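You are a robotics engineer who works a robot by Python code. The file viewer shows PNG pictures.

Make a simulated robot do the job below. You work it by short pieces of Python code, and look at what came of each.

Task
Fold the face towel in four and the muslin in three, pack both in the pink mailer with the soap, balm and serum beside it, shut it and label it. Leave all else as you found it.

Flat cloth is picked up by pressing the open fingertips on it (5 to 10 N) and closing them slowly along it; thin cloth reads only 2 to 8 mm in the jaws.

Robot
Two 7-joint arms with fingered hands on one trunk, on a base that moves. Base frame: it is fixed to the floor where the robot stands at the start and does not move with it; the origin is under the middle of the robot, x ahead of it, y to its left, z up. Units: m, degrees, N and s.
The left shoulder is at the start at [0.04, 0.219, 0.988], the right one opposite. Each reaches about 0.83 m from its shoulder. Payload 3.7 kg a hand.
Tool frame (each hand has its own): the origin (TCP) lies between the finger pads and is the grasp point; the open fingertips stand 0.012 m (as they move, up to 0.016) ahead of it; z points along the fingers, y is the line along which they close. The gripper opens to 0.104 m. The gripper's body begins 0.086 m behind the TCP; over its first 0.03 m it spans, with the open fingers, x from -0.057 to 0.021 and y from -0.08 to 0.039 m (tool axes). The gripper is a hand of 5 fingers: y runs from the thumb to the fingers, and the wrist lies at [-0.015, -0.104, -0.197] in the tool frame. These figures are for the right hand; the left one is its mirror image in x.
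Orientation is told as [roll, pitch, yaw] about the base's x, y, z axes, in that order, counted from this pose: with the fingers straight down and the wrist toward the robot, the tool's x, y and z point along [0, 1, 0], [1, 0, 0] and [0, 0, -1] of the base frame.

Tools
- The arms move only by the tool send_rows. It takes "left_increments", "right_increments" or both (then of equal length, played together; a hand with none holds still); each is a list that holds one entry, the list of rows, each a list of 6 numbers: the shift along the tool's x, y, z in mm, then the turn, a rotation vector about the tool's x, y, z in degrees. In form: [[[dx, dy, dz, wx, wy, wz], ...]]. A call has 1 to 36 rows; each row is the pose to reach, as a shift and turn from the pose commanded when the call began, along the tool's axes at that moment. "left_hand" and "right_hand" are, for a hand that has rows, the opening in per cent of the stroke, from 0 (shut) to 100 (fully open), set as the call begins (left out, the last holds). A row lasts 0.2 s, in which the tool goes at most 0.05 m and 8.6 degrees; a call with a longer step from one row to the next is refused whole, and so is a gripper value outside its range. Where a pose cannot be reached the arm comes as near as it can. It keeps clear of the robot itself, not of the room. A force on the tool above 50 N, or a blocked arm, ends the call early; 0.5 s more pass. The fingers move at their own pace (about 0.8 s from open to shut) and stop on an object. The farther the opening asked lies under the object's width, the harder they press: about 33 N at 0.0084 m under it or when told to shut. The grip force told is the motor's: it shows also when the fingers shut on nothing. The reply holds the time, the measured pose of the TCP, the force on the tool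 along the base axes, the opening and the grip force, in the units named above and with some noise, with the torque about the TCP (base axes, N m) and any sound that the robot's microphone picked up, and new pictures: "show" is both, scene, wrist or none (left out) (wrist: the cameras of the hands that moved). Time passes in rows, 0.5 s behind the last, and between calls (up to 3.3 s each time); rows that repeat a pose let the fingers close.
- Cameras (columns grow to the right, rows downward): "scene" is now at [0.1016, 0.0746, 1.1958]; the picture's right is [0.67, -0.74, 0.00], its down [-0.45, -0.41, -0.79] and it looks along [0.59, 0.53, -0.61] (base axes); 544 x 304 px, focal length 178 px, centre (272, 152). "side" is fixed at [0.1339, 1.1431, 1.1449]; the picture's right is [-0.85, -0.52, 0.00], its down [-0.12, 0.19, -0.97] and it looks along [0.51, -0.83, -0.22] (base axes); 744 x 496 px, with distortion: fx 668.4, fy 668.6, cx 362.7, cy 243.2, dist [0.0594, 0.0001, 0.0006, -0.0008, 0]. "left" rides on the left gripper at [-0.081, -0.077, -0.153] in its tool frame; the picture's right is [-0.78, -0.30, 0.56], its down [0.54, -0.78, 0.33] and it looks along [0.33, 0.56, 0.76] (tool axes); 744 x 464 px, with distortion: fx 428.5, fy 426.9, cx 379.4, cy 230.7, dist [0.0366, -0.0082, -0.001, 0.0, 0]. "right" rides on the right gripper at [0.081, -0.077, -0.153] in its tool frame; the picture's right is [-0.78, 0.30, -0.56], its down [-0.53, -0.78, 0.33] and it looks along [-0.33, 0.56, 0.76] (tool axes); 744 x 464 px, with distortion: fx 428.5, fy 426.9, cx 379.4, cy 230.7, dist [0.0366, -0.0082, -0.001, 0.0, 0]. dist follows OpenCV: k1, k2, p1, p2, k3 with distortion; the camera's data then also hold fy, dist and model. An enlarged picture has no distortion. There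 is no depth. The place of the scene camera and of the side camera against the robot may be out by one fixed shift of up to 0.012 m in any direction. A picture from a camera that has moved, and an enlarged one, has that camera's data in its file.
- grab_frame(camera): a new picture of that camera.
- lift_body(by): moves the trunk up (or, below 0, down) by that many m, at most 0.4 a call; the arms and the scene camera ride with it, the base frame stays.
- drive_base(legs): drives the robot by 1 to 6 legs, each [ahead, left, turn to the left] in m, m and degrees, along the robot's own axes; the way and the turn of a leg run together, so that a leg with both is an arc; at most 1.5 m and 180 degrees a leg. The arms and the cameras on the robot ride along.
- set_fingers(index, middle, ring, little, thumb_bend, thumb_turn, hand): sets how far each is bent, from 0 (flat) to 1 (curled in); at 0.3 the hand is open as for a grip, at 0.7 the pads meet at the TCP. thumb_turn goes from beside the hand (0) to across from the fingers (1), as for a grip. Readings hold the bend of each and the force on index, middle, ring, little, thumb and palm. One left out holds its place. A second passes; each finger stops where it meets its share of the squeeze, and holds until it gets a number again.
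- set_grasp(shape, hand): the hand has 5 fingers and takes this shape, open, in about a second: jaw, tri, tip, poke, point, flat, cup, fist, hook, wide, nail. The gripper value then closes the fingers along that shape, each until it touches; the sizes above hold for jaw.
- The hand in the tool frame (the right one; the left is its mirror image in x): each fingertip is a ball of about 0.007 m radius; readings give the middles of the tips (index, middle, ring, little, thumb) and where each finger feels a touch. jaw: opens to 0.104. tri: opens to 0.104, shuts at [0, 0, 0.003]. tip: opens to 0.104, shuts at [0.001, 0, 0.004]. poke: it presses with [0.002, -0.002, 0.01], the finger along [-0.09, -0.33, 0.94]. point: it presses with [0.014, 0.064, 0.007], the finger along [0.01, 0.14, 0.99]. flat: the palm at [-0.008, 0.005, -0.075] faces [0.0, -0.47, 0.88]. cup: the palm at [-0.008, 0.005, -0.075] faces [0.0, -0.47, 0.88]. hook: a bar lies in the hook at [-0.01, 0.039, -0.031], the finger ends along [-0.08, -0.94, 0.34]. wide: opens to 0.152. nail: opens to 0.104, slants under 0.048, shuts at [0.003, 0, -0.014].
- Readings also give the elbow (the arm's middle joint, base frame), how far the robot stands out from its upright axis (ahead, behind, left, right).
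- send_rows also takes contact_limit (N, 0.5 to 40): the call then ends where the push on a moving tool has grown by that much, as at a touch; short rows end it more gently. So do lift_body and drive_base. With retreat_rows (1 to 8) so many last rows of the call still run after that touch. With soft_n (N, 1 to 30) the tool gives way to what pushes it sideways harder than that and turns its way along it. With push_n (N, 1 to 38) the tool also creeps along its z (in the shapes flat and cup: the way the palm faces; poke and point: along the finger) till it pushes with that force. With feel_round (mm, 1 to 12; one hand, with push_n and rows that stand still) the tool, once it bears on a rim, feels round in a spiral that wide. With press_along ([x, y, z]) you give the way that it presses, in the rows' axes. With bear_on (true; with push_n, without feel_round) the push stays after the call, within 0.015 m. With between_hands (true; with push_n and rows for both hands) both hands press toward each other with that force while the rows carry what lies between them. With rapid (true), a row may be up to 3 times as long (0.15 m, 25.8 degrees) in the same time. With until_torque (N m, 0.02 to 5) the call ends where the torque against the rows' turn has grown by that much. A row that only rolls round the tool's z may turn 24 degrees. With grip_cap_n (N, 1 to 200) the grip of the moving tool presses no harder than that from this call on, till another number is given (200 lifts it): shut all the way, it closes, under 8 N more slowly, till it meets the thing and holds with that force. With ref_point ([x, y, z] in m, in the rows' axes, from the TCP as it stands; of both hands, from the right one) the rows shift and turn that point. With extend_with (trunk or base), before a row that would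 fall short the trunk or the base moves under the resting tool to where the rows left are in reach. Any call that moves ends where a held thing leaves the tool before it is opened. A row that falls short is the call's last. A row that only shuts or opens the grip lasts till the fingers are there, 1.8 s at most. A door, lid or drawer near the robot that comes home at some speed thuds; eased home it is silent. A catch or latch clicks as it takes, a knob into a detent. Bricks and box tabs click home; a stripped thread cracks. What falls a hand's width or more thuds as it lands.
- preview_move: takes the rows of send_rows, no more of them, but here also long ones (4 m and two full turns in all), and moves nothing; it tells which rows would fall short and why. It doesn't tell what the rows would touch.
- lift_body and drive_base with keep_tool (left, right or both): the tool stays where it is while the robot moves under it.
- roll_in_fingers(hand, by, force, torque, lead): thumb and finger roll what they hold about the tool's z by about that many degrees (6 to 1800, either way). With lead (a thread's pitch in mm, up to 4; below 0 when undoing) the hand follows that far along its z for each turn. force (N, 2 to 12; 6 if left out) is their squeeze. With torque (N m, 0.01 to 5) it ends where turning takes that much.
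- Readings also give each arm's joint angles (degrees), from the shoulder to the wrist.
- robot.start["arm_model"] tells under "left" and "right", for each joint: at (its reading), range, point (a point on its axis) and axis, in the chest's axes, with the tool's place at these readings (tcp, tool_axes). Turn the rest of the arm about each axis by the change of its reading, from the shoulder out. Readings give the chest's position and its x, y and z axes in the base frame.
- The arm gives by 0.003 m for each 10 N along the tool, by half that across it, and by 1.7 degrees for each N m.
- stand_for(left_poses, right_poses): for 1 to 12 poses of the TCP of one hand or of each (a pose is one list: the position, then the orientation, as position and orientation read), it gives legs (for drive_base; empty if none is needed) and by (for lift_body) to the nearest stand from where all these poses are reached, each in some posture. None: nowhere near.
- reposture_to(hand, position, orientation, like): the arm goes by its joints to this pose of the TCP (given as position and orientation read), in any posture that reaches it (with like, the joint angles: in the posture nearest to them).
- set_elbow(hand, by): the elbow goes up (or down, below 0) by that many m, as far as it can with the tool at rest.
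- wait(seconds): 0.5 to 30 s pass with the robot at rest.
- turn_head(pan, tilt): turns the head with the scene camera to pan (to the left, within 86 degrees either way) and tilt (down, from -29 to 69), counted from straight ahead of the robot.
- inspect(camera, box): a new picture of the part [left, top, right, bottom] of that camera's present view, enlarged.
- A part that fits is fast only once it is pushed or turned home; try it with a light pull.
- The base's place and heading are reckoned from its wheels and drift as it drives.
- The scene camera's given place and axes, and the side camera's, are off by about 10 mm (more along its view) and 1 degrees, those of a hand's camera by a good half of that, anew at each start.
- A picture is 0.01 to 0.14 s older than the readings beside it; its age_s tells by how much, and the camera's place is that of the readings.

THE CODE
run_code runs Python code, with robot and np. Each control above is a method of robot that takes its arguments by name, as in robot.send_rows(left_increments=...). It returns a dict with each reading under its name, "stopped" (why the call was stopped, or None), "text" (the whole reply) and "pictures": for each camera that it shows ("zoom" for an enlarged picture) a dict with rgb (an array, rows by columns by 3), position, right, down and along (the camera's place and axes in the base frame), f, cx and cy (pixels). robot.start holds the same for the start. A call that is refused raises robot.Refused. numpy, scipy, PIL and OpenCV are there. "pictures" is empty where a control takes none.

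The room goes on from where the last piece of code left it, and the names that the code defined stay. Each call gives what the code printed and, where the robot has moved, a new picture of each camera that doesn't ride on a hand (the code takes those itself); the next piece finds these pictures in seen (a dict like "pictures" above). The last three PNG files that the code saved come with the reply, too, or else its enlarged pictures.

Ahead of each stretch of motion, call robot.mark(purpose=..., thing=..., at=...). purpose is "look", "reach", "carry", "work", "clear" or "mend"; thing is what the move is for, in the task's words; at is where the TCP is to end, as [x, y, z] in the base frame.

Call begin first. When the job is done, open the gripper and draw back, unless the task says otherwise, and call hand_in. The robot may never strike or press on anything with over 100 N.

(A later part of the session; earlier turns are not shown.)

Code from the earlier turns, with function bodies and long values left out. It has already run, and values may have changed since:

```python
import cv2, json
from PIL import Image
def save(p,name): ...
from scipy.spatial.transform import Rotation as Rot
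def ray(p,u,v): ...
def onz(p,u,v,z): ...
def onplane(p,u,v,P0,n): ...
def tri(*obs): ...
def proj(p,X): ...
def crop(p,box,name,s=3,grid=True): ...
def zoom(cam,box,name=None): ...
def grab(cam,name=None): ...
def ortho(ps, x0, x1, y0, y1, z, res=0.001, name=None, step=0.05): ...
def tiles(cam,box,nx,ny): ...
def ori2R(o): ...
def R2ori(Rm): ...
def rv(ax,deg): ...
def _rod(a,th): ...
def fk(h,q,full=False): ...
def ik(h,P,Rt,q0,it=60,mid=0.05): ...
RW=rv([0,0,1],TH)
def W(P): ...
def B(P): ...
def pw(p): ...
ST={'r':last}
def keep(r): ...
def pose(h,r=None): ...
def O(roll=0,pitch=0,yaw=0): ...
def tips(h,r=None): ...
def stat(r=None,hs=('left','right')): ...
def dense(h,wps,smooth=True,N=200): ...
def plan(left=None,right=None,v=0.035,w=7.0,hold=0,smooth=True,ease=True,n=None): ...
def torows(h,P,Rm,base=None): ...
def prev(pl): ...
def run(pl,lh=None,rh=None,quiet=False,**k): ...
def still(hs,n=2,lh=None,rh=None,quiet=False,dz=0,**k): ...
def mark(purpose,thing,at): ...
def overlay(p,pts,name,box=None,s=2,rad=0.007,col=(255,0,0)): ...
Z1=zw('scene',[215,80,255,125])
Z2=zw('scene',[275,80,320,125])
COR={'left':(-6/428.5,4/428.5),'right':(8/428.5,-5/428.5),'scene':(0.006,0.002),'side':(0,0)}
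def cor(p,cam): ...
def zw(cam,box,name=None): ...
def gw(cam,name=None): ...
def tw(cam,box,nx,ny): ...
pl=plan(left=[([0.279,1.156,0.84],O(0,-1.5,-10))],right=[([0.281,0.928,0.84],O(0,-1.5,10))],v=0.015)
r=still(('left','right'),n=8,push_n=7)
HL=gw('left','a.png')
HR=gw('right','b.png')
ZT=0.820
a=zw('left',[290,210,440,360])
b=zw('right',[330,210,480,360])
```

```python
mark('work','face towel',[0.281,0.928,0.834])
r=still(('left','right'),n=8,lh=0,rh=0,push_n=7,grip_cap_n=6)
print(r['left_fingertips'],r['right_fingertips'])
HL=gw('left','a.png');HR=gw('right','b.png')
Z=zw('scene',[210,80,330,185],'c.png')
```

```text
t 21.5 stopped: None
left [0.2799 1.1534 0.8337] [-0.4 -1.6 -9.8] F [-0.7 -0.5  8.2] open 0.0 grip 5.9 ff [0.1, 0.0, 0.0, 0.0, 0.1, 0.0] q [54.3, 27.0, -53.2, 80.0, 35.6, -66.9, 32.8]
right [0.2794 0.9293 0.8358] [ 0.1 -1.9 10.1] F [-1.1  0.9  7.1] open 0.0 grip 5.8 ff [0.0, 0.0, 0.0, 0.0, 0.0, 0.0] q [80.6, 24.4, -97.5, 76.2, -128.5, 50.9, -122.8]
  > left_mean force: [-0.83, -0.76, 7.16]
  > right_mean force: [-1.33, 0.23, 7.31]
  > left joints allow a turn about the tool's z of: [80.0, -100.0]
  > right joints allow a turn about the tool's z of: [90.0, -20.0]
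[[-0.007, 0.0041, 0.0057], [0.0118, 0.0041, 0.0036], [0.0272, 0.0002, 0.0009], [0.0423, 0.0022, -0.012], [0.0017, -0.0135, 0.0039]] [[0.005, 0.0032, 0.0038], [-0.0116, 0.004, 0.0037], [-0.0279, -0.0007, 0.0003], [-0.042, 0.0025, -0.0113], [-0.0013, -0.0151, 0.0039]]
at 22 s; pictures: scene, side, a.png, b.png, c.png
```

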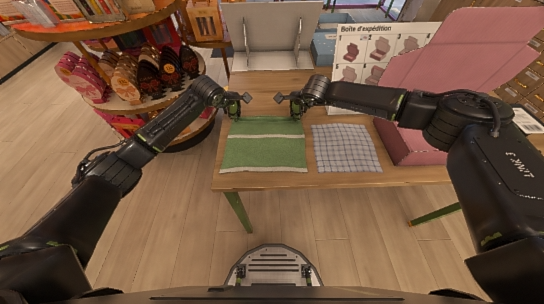

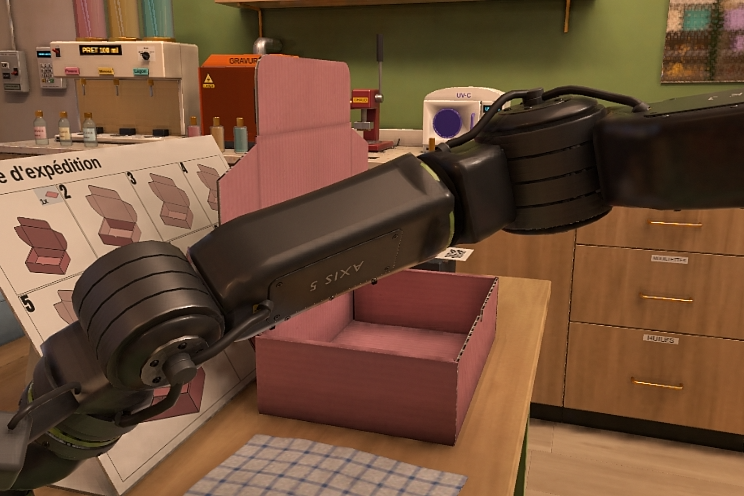

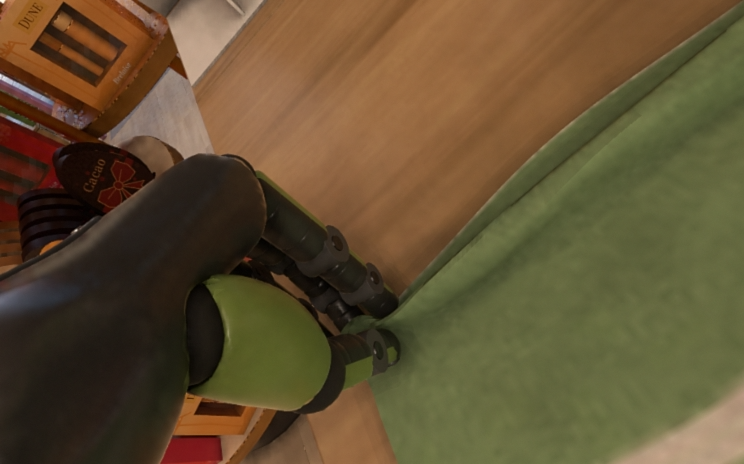

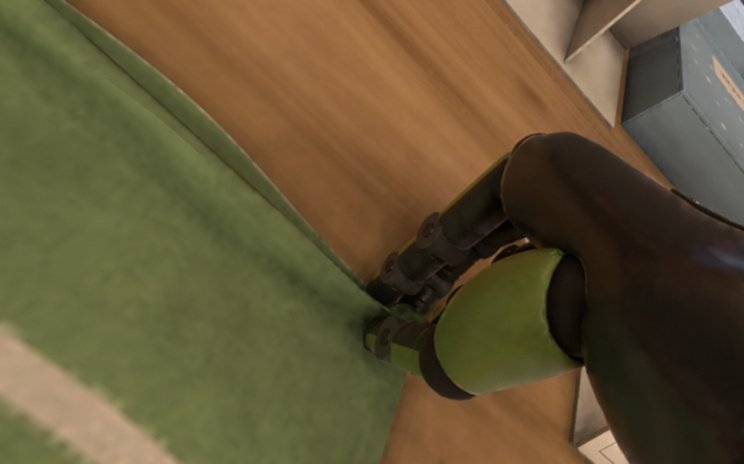

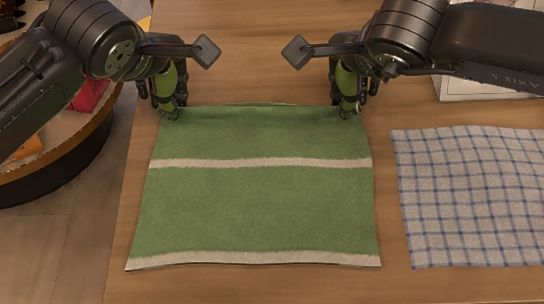

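```python
T=tw('scene',[210,100,320,185],2,2)
ortho(T,-0.03,0.36,0.85,1.23,ZT+.003,0.0007,'c.png')
mark('work','face towel',[0.07,0.928,0.845])
pl=plan(left=[([0.274,1.154,0.858],O(0,-5,-10)),([0.235,1.154,0.897],O(0,-14,-10))],right=[([0.274,0.929,0.858],O(0,-5,10)),([0.235,0.929,0.897],O(0,-14,10))],v=0.02)
r=run(pl,lh=0,rh=0,grip_cap_n=15)
HL=gw('left');HR=gw('right')
Image.fromarray(np.hstack([HL['rgb'],HR['rgb']])).save('a.png')
Z=zw('scene',[210,80,330,185],'b.png')
```

```text
t 23.5 stopped: None
left [0.2347 1.1555 0.8937] [  0.2 -13.8 -10.2] F [ 0.3 -1.3  0.3] open 0.0 grip 15.3 ff [0.0, 0.0, 0.0, 0.0, 0.0, 0.0] q [48.1, 36.3, -49.9, 105.2, 25.9, -69.9, 43.3]
right [0.2364 0.9278 0.8939] [  0.  -13.7   9.9] F [ 0.3  1.6 -0.1] open 0.0 grip 15.2 ff [0.0, 0.0, 0.1, 0.1, 0.0, 0.0] q [82.3, 34.8, -95.9, 101.4, -147.6, 59.1, -105.1]
  > left joints allow a turn about the tool's z of: [190.0, -70.0]
  > right joints allow a turn about the tool's z of: [160.0, -40.0]
at 24 s; pictures: scene, side, c.png, a.png, b.png
```

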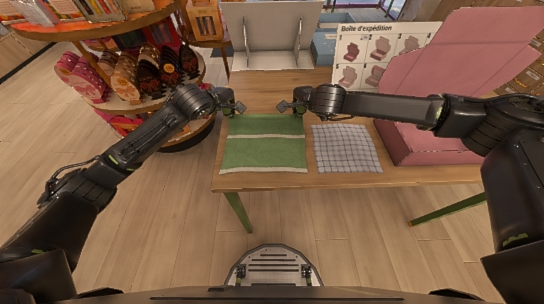

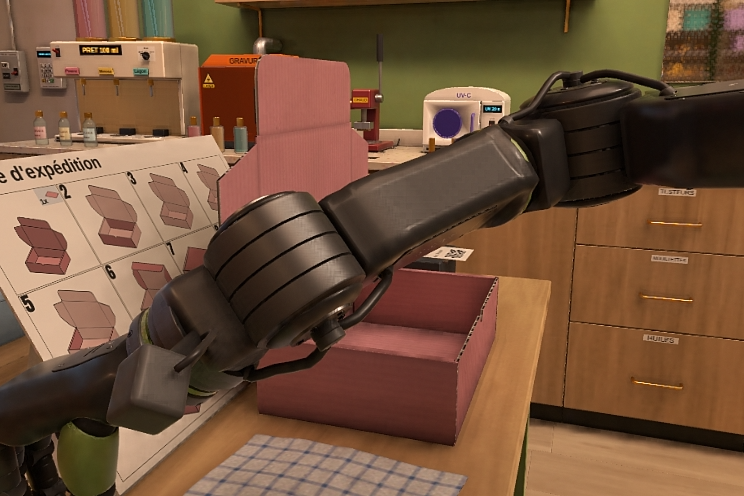

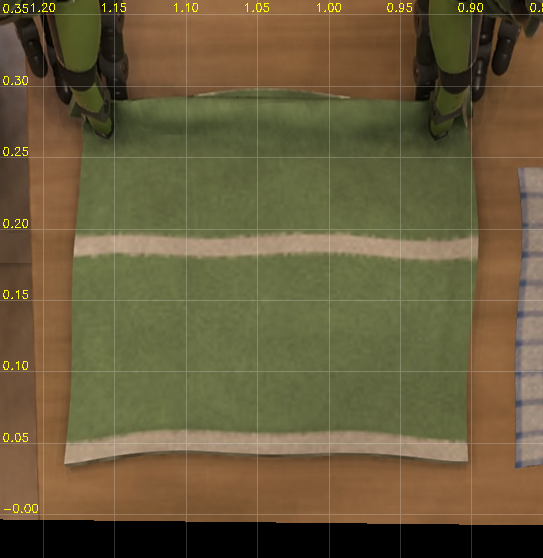

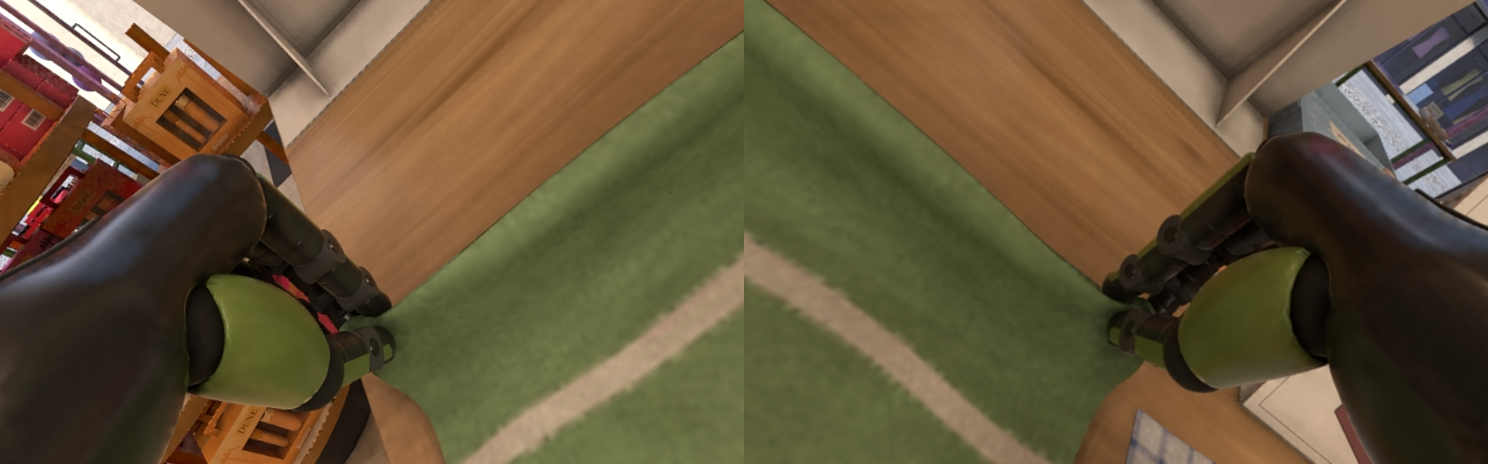

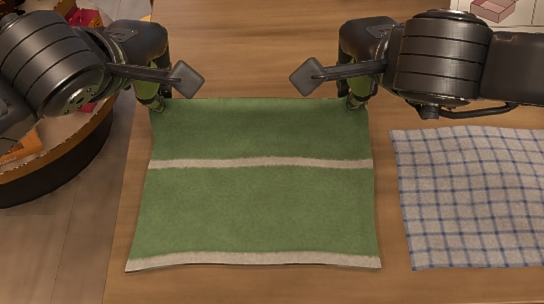

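```python
pl=plan(left=[([0.175,1.155,0.915],O(0,-20,-10)),([0.115,1.156,0.892],O(0,-27,-10)),([0.079,1.156,0.849],O(0,-30,-10))],
        right=[([0.175,0.929,0.915],O(0,-20,10)),([0.115,0.929,0.892],O(0,-27,10)),([0.079,0.929,0.849],O(0,-30,10))],v=0.02)
rp=prev(pl)
if 'every row is in reach' in rp['text']:
    r=run(pl)
    HL=gw('left');HR=gw('right')
    Image.fromarray(np.hstack([HL['rgb'],HR['rgb']])).save('a.png')
    Z=zw('scene',[205,110,325,200],'b.png')
    T=tw('scene',[210,120,320,190],2,2)
    ortho(T,-0.03,0.26,0.85,1.23,ZT+.005,0.0005,'c.png')
```

```text
13 rows: right hand would fall short: row 7, 8, 9, 10, 11, 12, 13 (row 7: joint 5 at its end (1 is at the shoulder); short by 0.011 m and 2.0 degrees; another posture of the arm reaches the last pose; with extend_with the robot looks for a place from which the rows are in reach)
left fingertips at the last pose, as now bent (base frame): [[0.284, 1.139, 0.847], [0.283, 1.154, 0.847], [0.277, 1.169, 0.848], [0.272, 1.184, 0.86], [0.269, 1.144, 0.84]]
right fingertips at the last pose, as now bent (base frame): [[0.326, 0.928, 0.845], [0.332, 0.91, 0.844], [0.334, 0.893, 0.847], [0.335, 0.879, 0.858], [0.317, 0.915, 0.839]]
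at 24 s; pictures: scene, side
```

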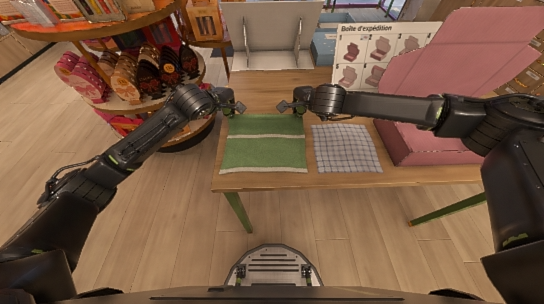

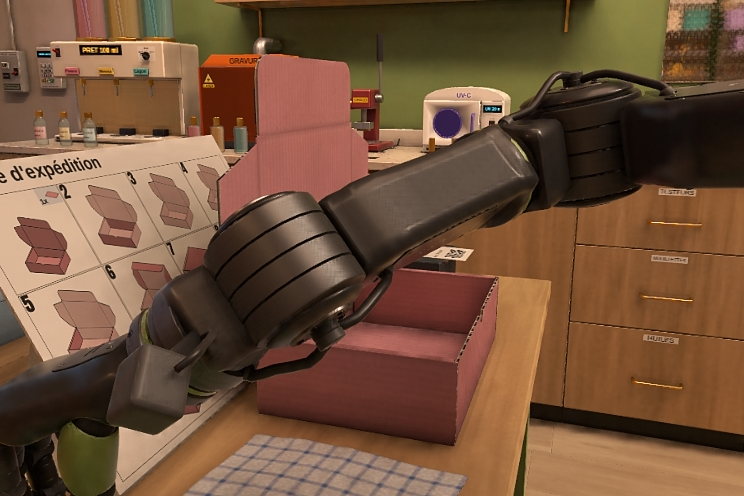

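```python
for pit,yaw in((-22,10),(-18,10),(-14,10),(-20,20),(-20,0)):
    pl=plan(right=[([0.175,0.929,0.915],O(0,-14+(pit+14)*.4,10+(yaw-10)*.4)),([0.115,0.929,0.892],O(0,-14+(pit+14)*.8,10+(yaw-10)*.8)),([0.079,0.929,0.849],O(0,pit,yaw))],v=0.02)
    print(pit,yaw,robot.preview_move(right_increments=[torows('right',*pl['right'])])['text'].split('\n')[0])
```

```text
-22 10 right hand would fall short: row 9, 10, 11, 12, 13 (row 9: joint 5 at its end (1 is at the shoulder); short by 0.017 m and 1.0 degrees; another posture of the arm reaches the last pose; with extend_with the robot looks for a place from which the rows are in reach)
-18 10 right hand would fall short: row 11, 12, 13 (row 11: joint 3, 5 at its end (1 is at the shoulder); short by 0.016 m and 1.0 degrees; another posture of the arm reaches the last pose; with extend_with the robot looks for a place from which the rows are in reach)
-14 10 every row is in reach
-20 20 right hand would fall short: row 9, 10, 11, 12, 13 (row 9: joint 5 at its end (1 is at the shoulder); short by 0.011 m and 1.0 degrees; another posture of the arm reaches the last pose; with extend_with the robot looks for a place from which the rows are in reach)
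-20 0 every row is in reach
at 24 s; pictures: scene, side
```

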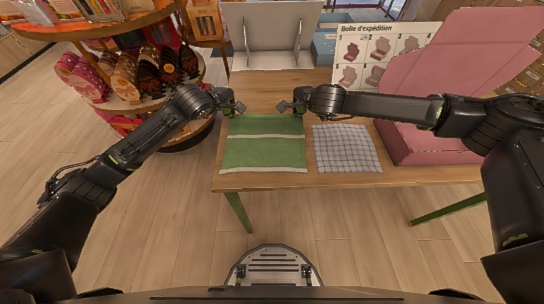

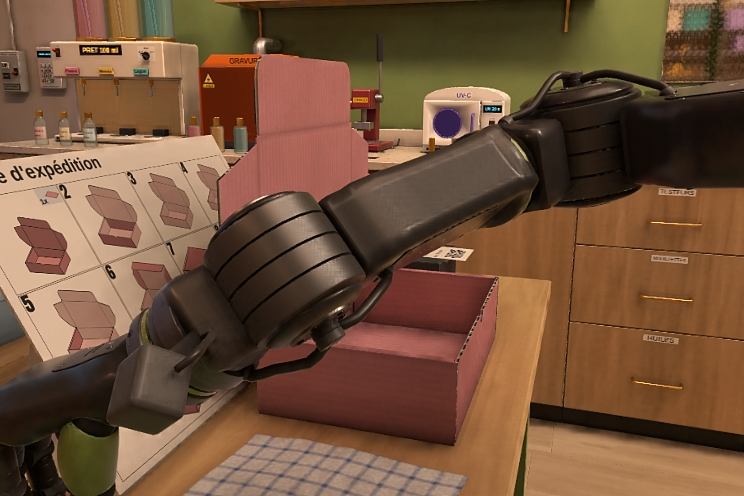

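```python
pl=plan(left=[([0.175,1.155,0.915],O(0,-20,-10)),([0.115,1.156,0.892],O(0,-25,-10)),([0.079,1.156,0.849],O(0,-28,-10))],
        right=[([0.175,0.929,0.915],O(0,-16.4,6)),([0.115,0.929,0.892],O(0,-18.8,2)),([0.079,0.929,0.849],O(0,-20,0))],v=0.02)
rp=prev(pl)
if 'every row is in reach' in rp['text']:
    r=run(pl)
    HL=gw('left');HR=gw('right')
    Image.fromarray(np.hstack([HL['rgb'],HR['rgb']])).save('a.png')
    Z=zw('scene',[205,110,325,200],'b.png')
    T=tw('scene',[210,120,320,190],2,2)
    ortho(T,-0.03,0.26,0.85,1.23,ZT+.005,0.0005,'c.png')
```

```text
13 rows: every row is in reach
left fingertips at the last pose, as now bent (base frame): [[0.284, 1.139, 0.846], [0.283, 1.154, 0.847], [0.277, 1.169, 0.848], [0.272, 1.184, 0.86], [0.269, 1.143, 0.841]]
right fingertips at the last pose, as now bent (base frame): [[0.327, 0.927, 0.844], [0.329, 0.908, 0.844], [0.33, 0.892, 0.847], [0.33, 0.878, 0.859], [0.315, 0.916, 0.84]]
t 26.8 stopped: None
left [0.0777 1.1548 0.849 ] [ -0.2 -27.8 -10. ] F [ 0.1  0.7 -0.2] open 0.0 grip 14.8 ff [0.0, 0.1, 0.0, 0.1, 0.1, 0.0] q [17.0, 49.6, -53.6, 135.8, -14.6, -65.7, 66.5]
right [0.0795 0.929  0.8467] [ -0.3 -20.   -0.2] F [ 0.3  0.8 -0.1] open 0.0 grip 15.3 ff [0.0, 0.0, 0.1, 0.1, 0.0, 0.0] q [99.0, 19.5, -136.2, 130.6, -163.8, 87.5, -46.0]
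  > left joints allow a turn about the tool's z of: [310.0, -90.0]
  > right joints allow a turn about the tool's z of: [320.0, 0.0]
at 27 s; pictures: scene, side, a.png, b.png, c.png
```

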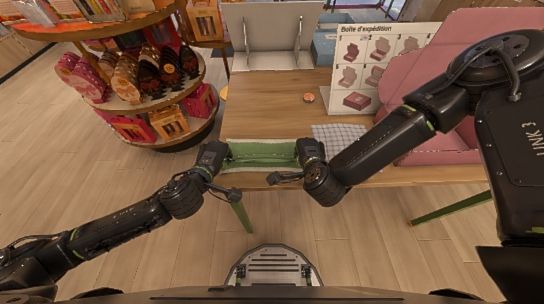

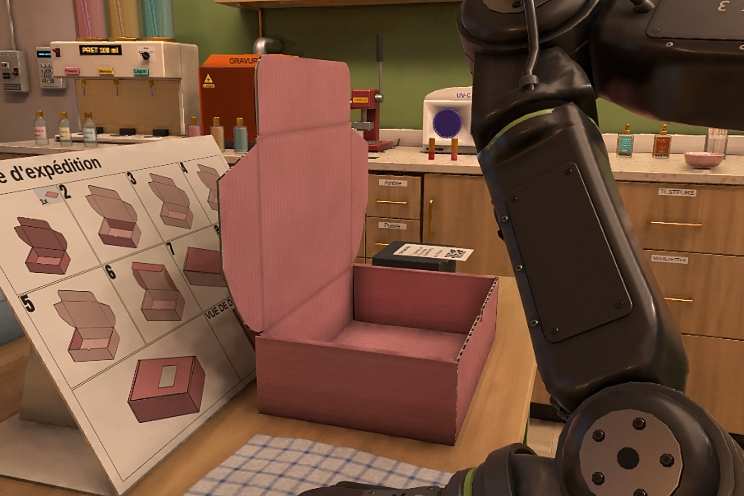

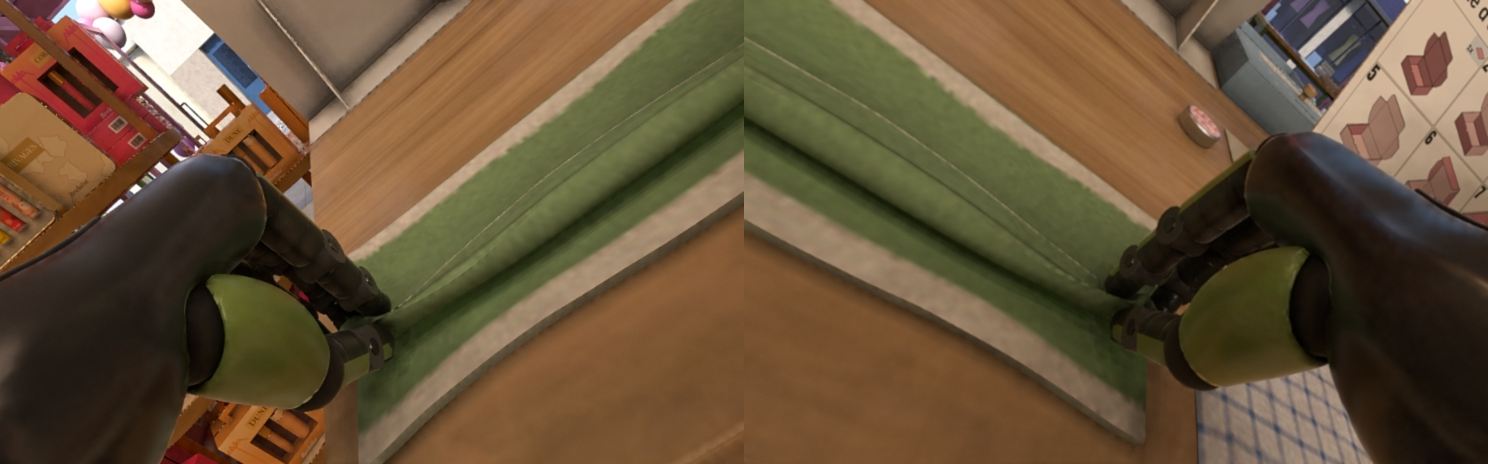

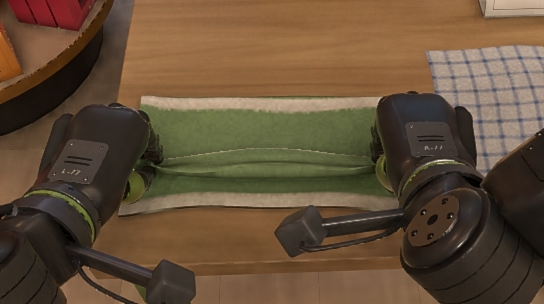

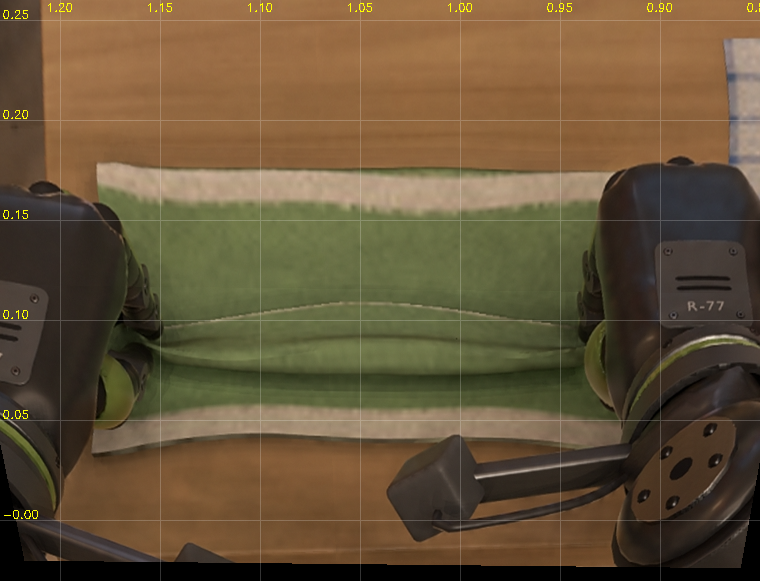

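```python
mark('clear','face towel',[0.07,0.929,0.852])
pl=plan(left=[[0.072,1.156,0.852]],right=[[0.072,0.929,0.851]],n=4)
r=run(pl,lh=40,rh=40)
HL=gw('left');HR=gw('right')
Image.fromarray(np.hstack([HL['rgb'],HR['rgb']])).save('a.png')
T=tw('scene',[210,120,320,190],2,2)
ortho(T,-0.03,0.26,0.85,1.23,ZT+.005,0.0005,'c.png')
```

```text
t 28.0 stopped: None
left [0.0731 1.1567 0.8524] [ -0.2 -27.8 -10. ] F [-0.1 -0.5  0.3] open 0.0409 grip 0.1 ff [0.0, 0.0, 0.0, 0.0, 0.1, 0.0] q [16.8, 50.2, -53.2, 137.0, -14.3, -66.3, 66.4]
right [0.0716 0.9296 0.8513] [ -0.3 -19.9  -0.1] F [-0.3  0.3  0.3] open 0.0411 grip 0.0 ff [0.0, 0.1, 0.0, 0.0, 0.1, 0.0] q [99.1, 19.4, -135.7, 132.2, -163.3, 89.0, -45.8]
  > left joints allow a turn about the tool's z of: [310.0, -90.0]
  > right joints allow a turn about the tool's z of: [320.0, 0.0]
at 28 s; pictures: scene, side, a.png, c.png
```

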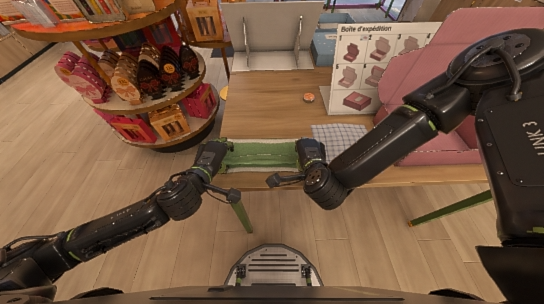

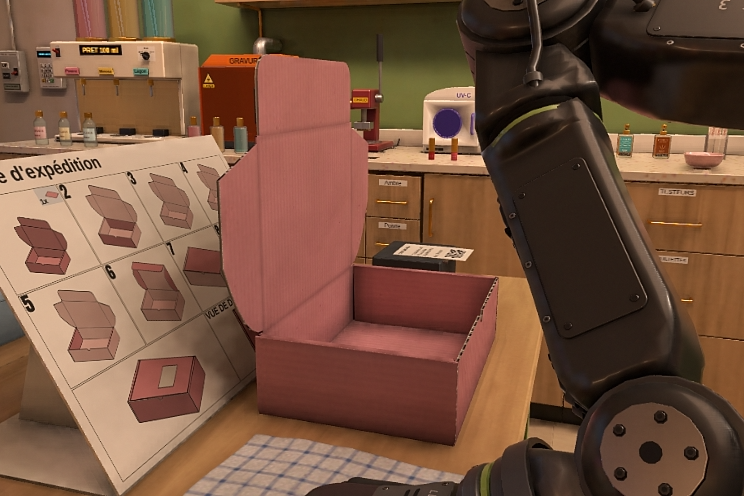

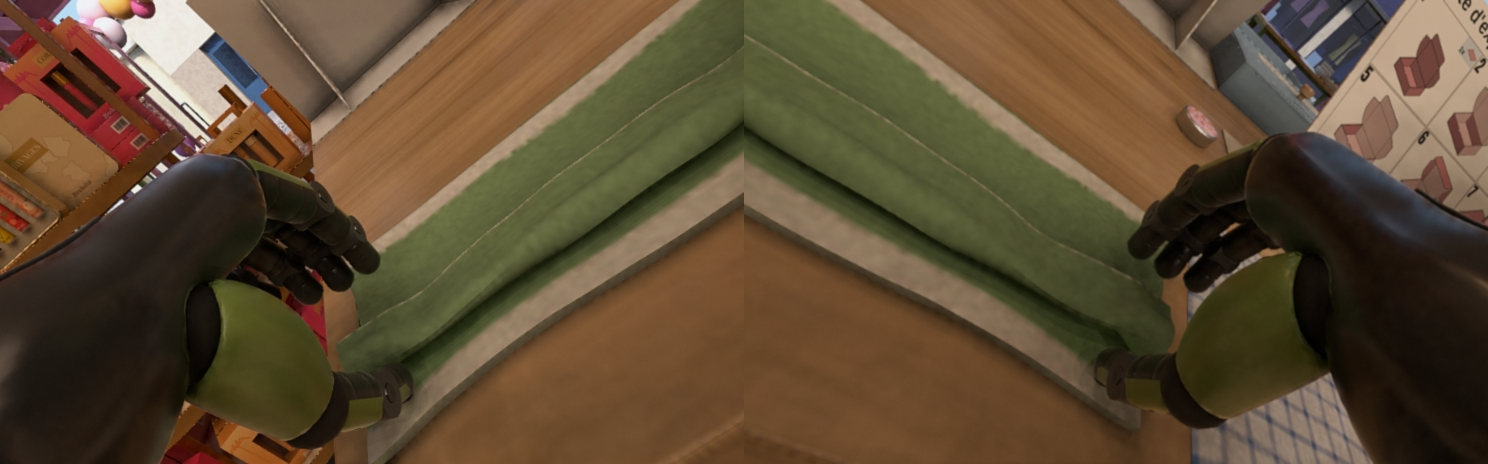

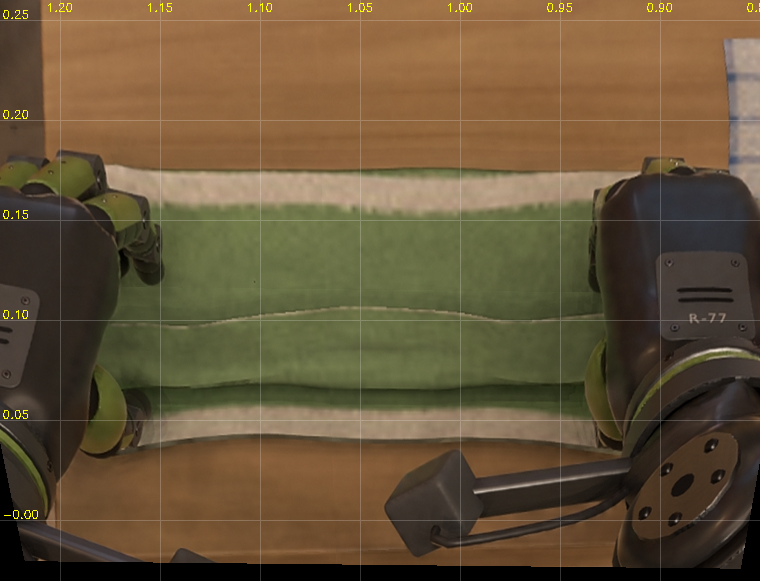

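```python
def tcp_for(h,tipP,Rm,off): return np.array(tipP)-Rm@np.array(off)
RL=O(0,5,-12);RR=O(0,5,8)
offL=[0.003,0.043,0.0042];offR=[-0.003,0.043,0.0042]
aL=tcp_for('left',[0.120,1.145,0.845],RL,offL);aR=tcp_for('right',[0.122,0.937,0.845],RR,offR)
print(aL,aR)
mark('mend','face towel',aR)
pl=plan(left=[([0.075,1.155,0.858],O(0,-12,-11)),(aL,RL)],right=[([0.076,0.93,0.858],O(0,-8,4)),(aR,RR)],v=0.02)
rp=prev(pl)
if 'every row is in reach' in rp['text']:
    r=run(pl,lh=68,rh=68)
    print(tips('left'),tips('right'))
    HL=gw('left');HR=gw('right')
    Image.fromarray(np.hstack([HL['rgb'],HR['rgb']])).save('a.png')
```

```text
[0.0778 1.1509 0.8529] [0.0795 0.9341 0.8529]
8 rows: every row is in reach
left fingertips at the last pose, as now bent (base frame): [[0.305, 1.131, 0.846], [0.305, 1.148, 0.846], [0.306, 1.165, 0.85], [0.309, 1.18, 0.862], [0.248, 1.137, 0.851]]
right fingertips at the last pose, as now bent (base frame): [[0.347, 0.939, 0.846], [0.353, 0.923, 0.846], [0.359, 0.908, 0.85], [0.367, 0.894, 0.862], [0.296, 0.914, 0.852]]
t 30.6 stopped: None
left [0.0785 1.1505 0.8529] [  0.3   4.6 -11.6] F [ 0.2  0.3 -0.5] open 0.072 grip 0.0 ff [0.0, 0.0, 0.1, 0.1, 0.1, 0.0] q [40.3, 41.2, -50.9, 126.0, 34.4, -90.9, 50.6]
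right [0.0788 0.9331 0.8524] [0.3 4.6 8.1] F [ 0.1 -0.5  0.5] open 0.0694 grip 0.1 ff [0.0, 0.0, 0.0, 0.0, 0.1, 0.1] q [106.2, 28.5, -127.3, 122.3, -131.7, 58.3, -77.8]
  > left joints allow a turn about the tool's z of: [220.0, -110.0]
  > right joints allow a turn about the tool's z of: [300.0, -40.0]
[[0.1181 1.1365 0.8456]
 [0.1216 1.153  0.8455]
 [0.1261 1.1689 0.8491]
 [0.1313 1.1833 0.8629]
 [0.037  1.159  0.8536]] [[0.119  0.9446 0.8447]
 [0.1211 0.9277 0.8454]
 [0.1247 0.9121 0.8488]
 [0.1307 0.8974 0.8611]
 [0.0366 0.9268 0.8526]]
at 31 s; pictures: scene, side, a.png
```

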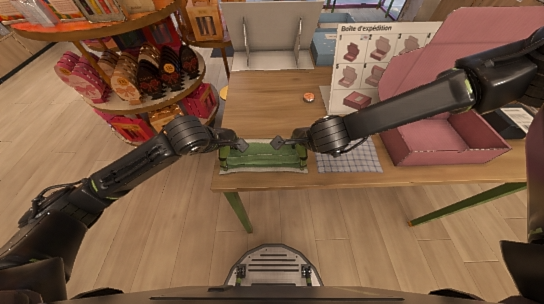

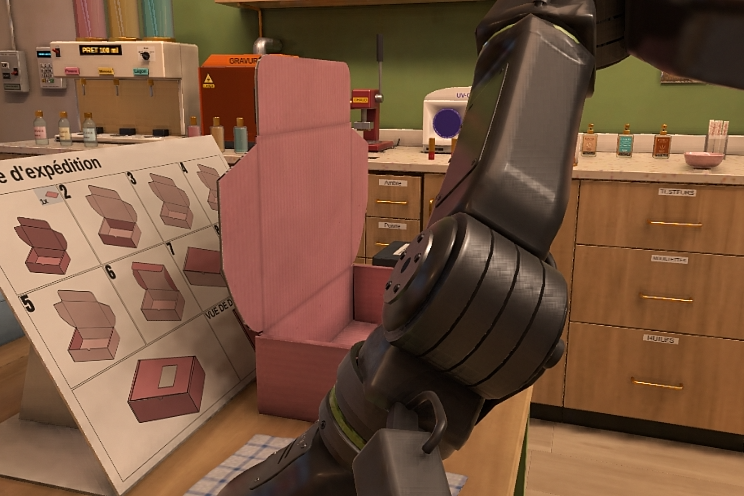

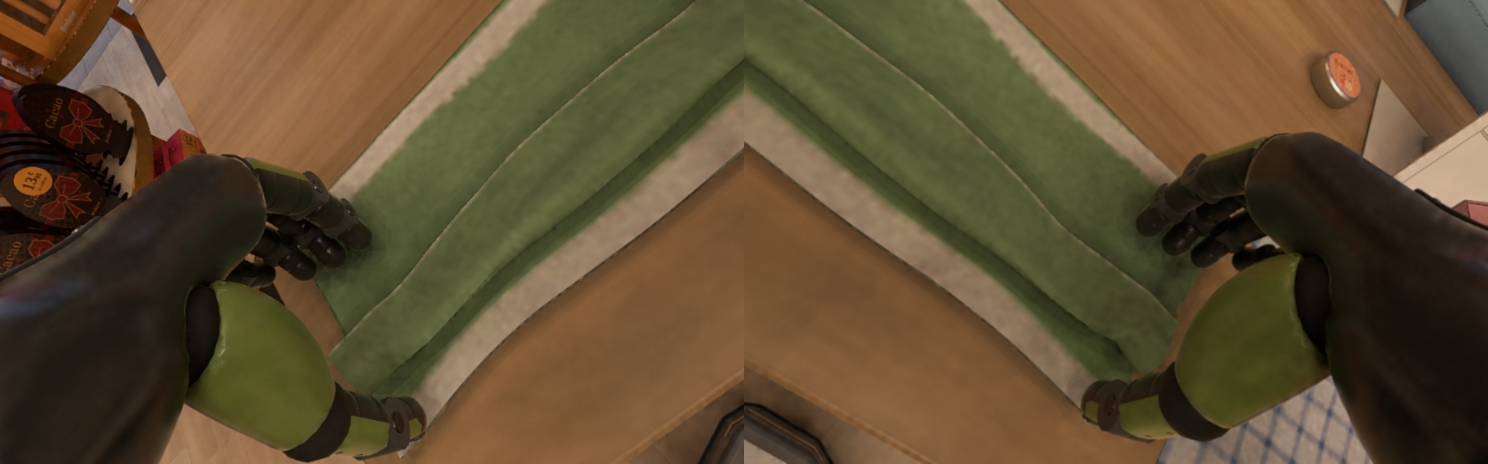

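```python
aL=np.array([0.0778,1.1509,0.8529]);aR=np.array([0.0795,0.9341,0.8529])
d1=np.array([-0.006,0,-0.008]);d2=np.array([-0.05,0,-0.008])
pl=plan(left=[(aL+d1,RL),(aL+d2,RL)],right=[(aR+d1,RR),(aR+d2,RR)],v=0.008)
rp=prev(pl)
if 'every row is in reach' in rp['text']:
    r=run(pl)
    print(tips('left')[:2],tips('right')[:2])
    HL=gw('left');HR=gw('right')
    Image.fromarray(np.hstack([HL['rgb'],HR['rgb']])).save('a.png')
    T=tw('scene',[210,120,320,190],2,2)
    ortho(T,-0.03,0.26,0.85,1.23,ZT+.005,0.0005,'c.png')
```

```text
11 rows: every row is in reach
left fingertips at the last pose, as now bent (base frame): [[0.269, 1.121, 0.836], [0.269, 1.138, 0.836], [0.271, 1.155, 0.84], [0.273, 1.17, 0.853], [0.185, 1.127, 0.845]]
right fingertips at the last pose, as now bent (base frame): [[0.312, 0.934, 0.838], [0.318, 0.918, 0.838], [0.324, 0.904, 0.841], [0.332, 0.891, 0.854], [0.234, 0.9, 0.846]]
t 33.2 stopped: None
left [0.0259 1.1521 0.8441] [ -0.3   5.1 -12. ] F [ 0.1 -0.4  0.2] open 0.0721 grip 0.0 ff [0.1, 0.1, 0.1, 0.1, 0.1, 0.0] q [34.4, 44.9, -51.6, 135.3, 31.6, -92.3, 55.0]
right [0.0293 0.9338 0.845 ] [-0.   5.1  8.1] F [ 0.2 -0.1 -0.6] open 0.0695 grip 0.0 ff [0.0, 0.0, 0.0, 0.0, 0.1, 0.0] q [104.1, 28.4, -127.1, 130.8, -136.3, 65.4, -70.6]
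  > left joints allow a turn about the tool's z of: [240.0, -30.0]
  > right joints allow a turn about the tool's z of: [290.0, -50.0]
[[0.0653 1.1378 0.8365]
 [0.069  1.1543 0.8362]] [[0.0694 0.9453 0.8369]
 [0.0715 0.9284 0.8377]]
at 33 s; pictures: scene, side, a.png, c.png
```

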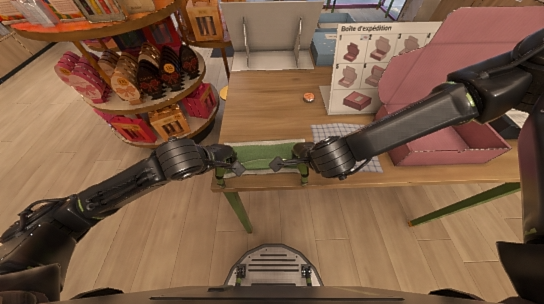

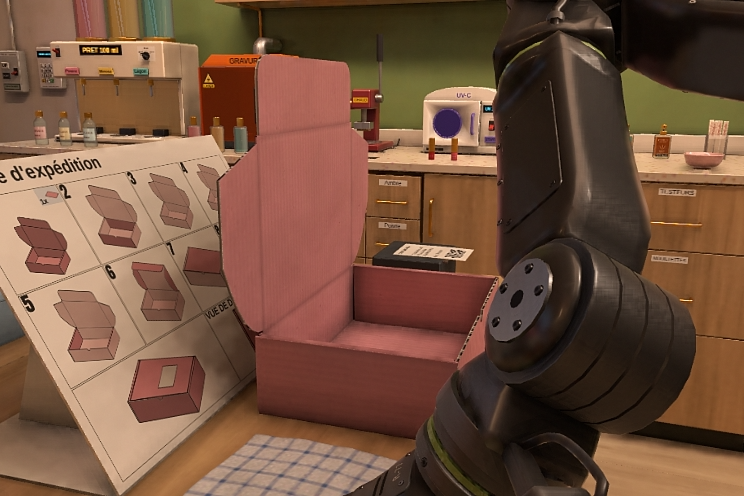

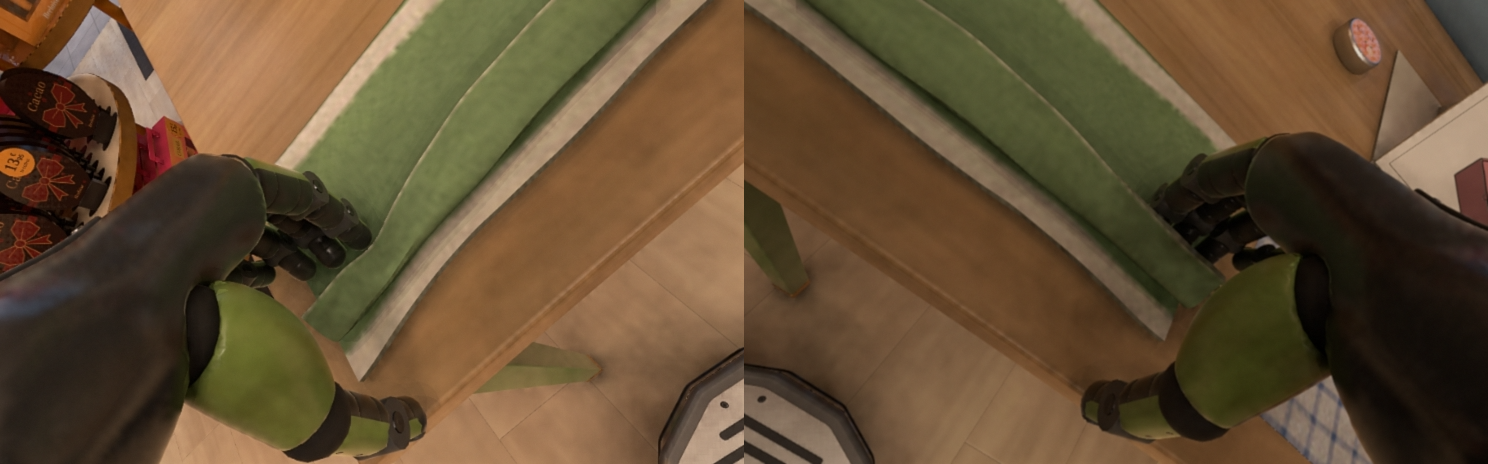

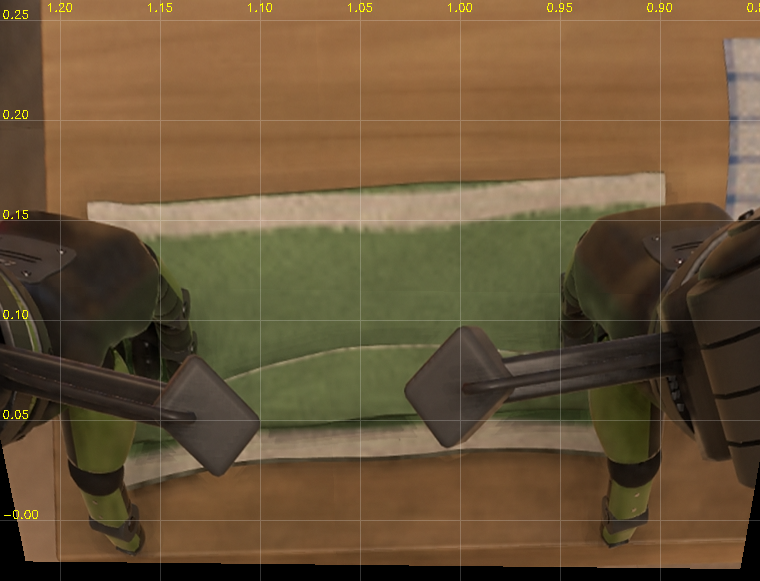

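```python
pl=plan(left=[([0.024,1.151,0.848],RL),([-0.022,1.151,0.8475],O(0,7,-12))],right=[([0.024,0.934,0.8465],RR),([-0.017,0.934,0.8475],O(0,7,8))],v=0.008)
rp=prev(pl)
if 'every row is in reach' in rp['text']:
    r=run(pl)
    print(tips('left')[:2],tips('right')[:2])
    HL=gw('left');HR=gw('right')
    Image.fromarray(np.hstack([HL['rgb'],HR['rgb']])).save('a.png')
    T=tw('scene',[210,120,320,190],2,2)
    ortho(T,-0.03,0.26,0.85,1.23,ZT+.005,0.0005,'c.png')
```

```text
12 rows: every row is in reach
left fingertips at the last pose, as now bent (base frame): [[0.222, 1.11, 0.839], [0.222, 1.127, 0.839], [0.224, 1.144, 0.842], [0.227, 1.159, 0.855], [0.138, 1.116, 0.85]]
right fingertips at the last pose, as now bent (base frame): [[0.266, 0.925, 0.839], [0.272, 0.909, 0.839], [0.279, 0.894, 0.843], [0.287, 0.881, 0.855], [0.189, 0.891, 0.85]]
t 35.9 stopped: None
left [-0.0215  1.1517  0.8485] [  0.    7.  -12.1] F [0.5 0.5 0.4] open 0.0721 grip 0.0 ff [0.0, 0.0, 0.1, 0.1, 0.0, 0.0] q [32.0, 45.3, -53.0, 143.3, 30.3, -98.7, 59.3]
right [-0.015   0.934   0.8489] [0.1 7.1 7.9] F [-1.6 -0.1 -0.2] open 0.0695 grip 0.0 ff [0.0, 0.1, 0.1, 0.0, 0.1, 0.1] q [103.2, 27.6, -126.1, 137.8, -136.0, 71.0, -65.5]
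  > left joints allow a turn about the tool's z of: [250.0, -20.0]
  > right joints allow a turn about the tool's z of: [290.0, -50.0]
[[0.0176 1.1374 0.8395]
 [0.0213 1.1539 0.8393]] [[0.0248 0.9453 0.8394]
 [0.0269 0.9284 0.8402]]
at 36 s; pictures: scene, side, a.png, c.png
```

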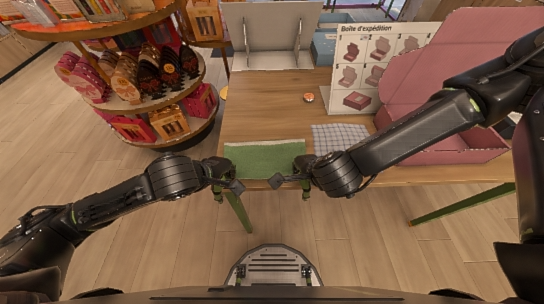

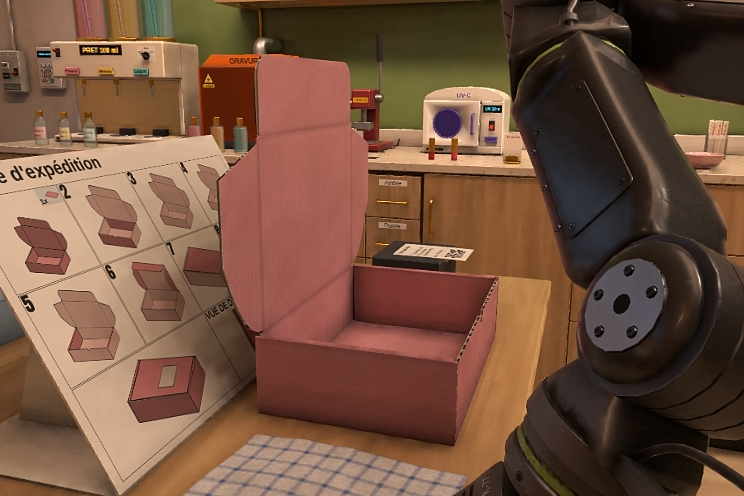

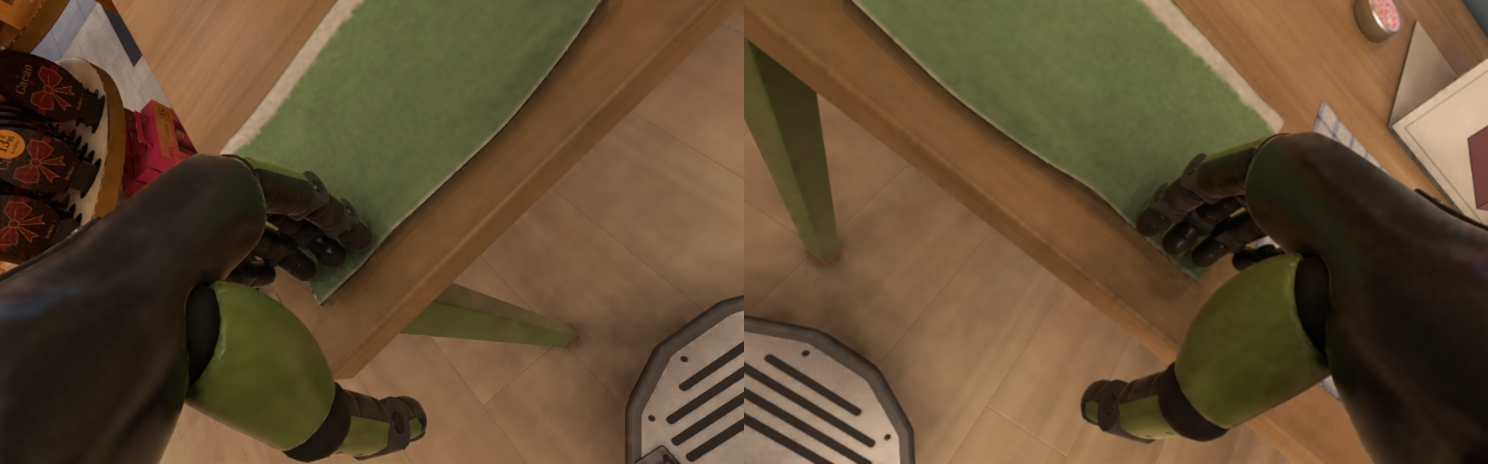

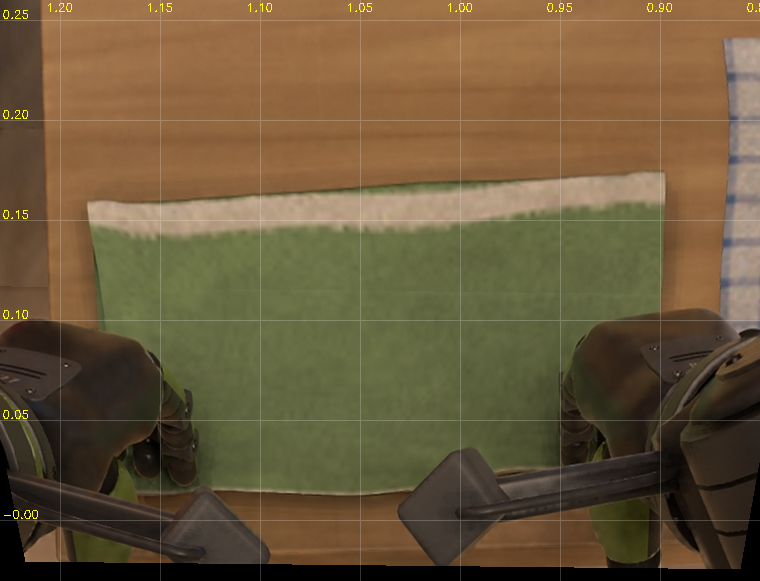

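```python
def chest(r=None):
    r=r or ST['r']; return W(r['chest position']), RW.T@np.array(r['chest axes']).T
def ikw(h,P,Rm,q0,ch=None):
    c,Rc=ch or chest()
    q,e,a,pts=ik(h,Rc.T@(np.array(P)-c),Rc.T@Rm,q0)
    return q,e,a,pts@Rc.T+c
print(np.array(ST['r']['chest axes']),chest())
for h in('left','right'):
    c,Rc=chest();p_,R_=fk(h,ST['r'][h+'_joint angles']);print(h,Rc@p_+c,pose(h)[0])
seed=[45,40,-50,110,20,-80,50]
for h,yaw in(('left',-90),('right',90),('right',0),('right',45)):
  for P in([0.048,1.04,0.84],[0.146,1.04,0.84],[0.048,1.04,0.99],[0.146,1.04,0.99],[0.048,0.92,0.85],[0.146,0.92,0.85]):
    q,e,a,pts=ikw(h,P,O(0,0,yaw),seed);print(h,yaw,P,np.round(q),round(e,3),round(a,1),np.round(pts[3],2))
```

```text
[[ 0.9809  0.1947 -0.0013]
 [-0.1947  0.9809 -0.0005]
 [ 0.0012  0.0007  1.    ]] (array([-0.3453,  1.0184,  1.1468]), array([[ 0.9999,  0.0135,  0.0013],
       [-0.0135,  0.9999,  0.0004],
       [-0.0013, -0.0005,  1.    ]]))
left [-0.0225  1.1505  0.8486] [-0.0215  1.1517  0.8485]
right [-0.0175  0.9331  0.8485] [-0.015   0.934   0.8489]
left -90 [0.048, 1.04, 0.84] [ 56.  36. -68. 108.  80. -64. -27.] 0.0 0.0 [-0.07  1.4   1.  ]
left -90 [0.146, 1.04, 0.84] [ 62.  26. -66.  82.  88. -68. -44.] 0.0 0.0 [-0.04  1.36  1.02]
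left -90 [0.048, 1.04, 0.99] [ 72.  34. -60. 111.  93. -78. -17.] 0.0 0.0 [-0.04  1.4   1.07]
left -90 [0.146, 1.04, 0.99] [ 76.  26. -61.  86.  96. -80. -34.] 0.0 0.0 [-0.02  1.36  1.09]
left -90 [0.048, 0.92, 0.85] [ 61.  16. -73.  97.  73. -65. -16.] 0.0 0.0 [-0.03  1.3   1.  ]
left -90 [0.146, 0.92, 0.85] [ 66.   9. -70.  71.  83. -66. -36.] 0.0 0.0 [-0.01  1.26  1.02]
right 90 [0.048, 1.04, 0.84] [ 58.  26. -71. 103.  77. -65. -23.] 0.0 0.0 [-0.06  0.67  1.  ]
right 90 [0.146, 1.04, 0.84] [ 64.  18. -69.  77.  86. -67. -41.] 0.0 0.0 [-0.03  0.71  1.02]
right 90 [0.048, 1.04, 0.99] [ 74.  24. -63. 106.  90. -77. -14.] 0.0 0.0 [-0.02  0.68  1.07]
right 90 [0.146, 1.04, 0.99] [ 77.  17. -63.  80.  93. -79. -32.] 0.0 0.0 [-0.01  0.72  1.09]
right 90 [0.048, 0.92, 0.85] [ 55.  45. -65. 109.  88. -66. -37.] 0.0 0.0 [-0.11  0.58  1.02]
right 90 [0.146, 0.92, 0.85] [ 62.  34. -64.  84.  94. -71. -51.] 0.0 0.0 [-0.07  0.63  1.02]
right 0 [0.048, 1.04, 0.84] [  45.   11.  -71.  116.   12. -108.   74.] 0.0 0.0 [-0.08  0.75  0.93]
right 0 [0.146, 1.04, 0.84] [ 52.   9. -66.  98.  17. -95.  66.] 0.0 0.0 [-0.06  0.76  0.96]
right 0 [0.048, 1.04, 0.99] [  95.   14.  -86.  119.   60. -101.  101.] 0.0 0.0 [0.   0.74 1.17]
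right 0 [0.146, 1.04, 0.99] [  77.   10.  -68.  101.   42. -104.   73.] 0.0 0.0 [-0.    0.75  1.08]
right 0 [0.048, 0.92, 0.85] [  43.   34.  -64.  131.   21. -101.   70.] 0.0 0.0 [-0.12  0.63  0.95]
right 0 [0.146, 0.92, 0.85] [ 49.  29. -59. 111.  25. -91.  60.] 0.0 0.0 [-0.09  0.65  0.97]
right 45 [0.048, 1.04, 0.84] [ 49.  24. -68. 117.  36. -77.  34.] 0.0 0.0 [-0.08  0.68  0.96]
right 45 [0.146, 1.04, 0.84] [ 55.  20. -65.  96.  46. -68.  21.] 0.0 0.0 [-0.06  0.7   0.98]
right 45 [0.048, 1.04, 0.99] [ 74.  23. -65. 121.  59. -87.  43.] 0.0 0.0 [-0.02  0.69  1.07]
right 45 [0.146, 1.04, 0.99] [ 73.  19. -61. 100.  60. -81.  25.] 0.0 0.0 [-0.02  0.71  1.07]
right 45 [0.048, 0.92, 0.85] [ 45.  46. -59. 126.  49. -69.  23.] 0.0 0.0 [-0.14  0.58  0.99]
right 45 [0.146, 0.92, 0.85] [ 53.  38. -59. 104.  57. -65.  10.] 0.0 0.0 [-0.1   0.61  1.  ]
at 36 s; pictures: none, as the robot has not moved
```

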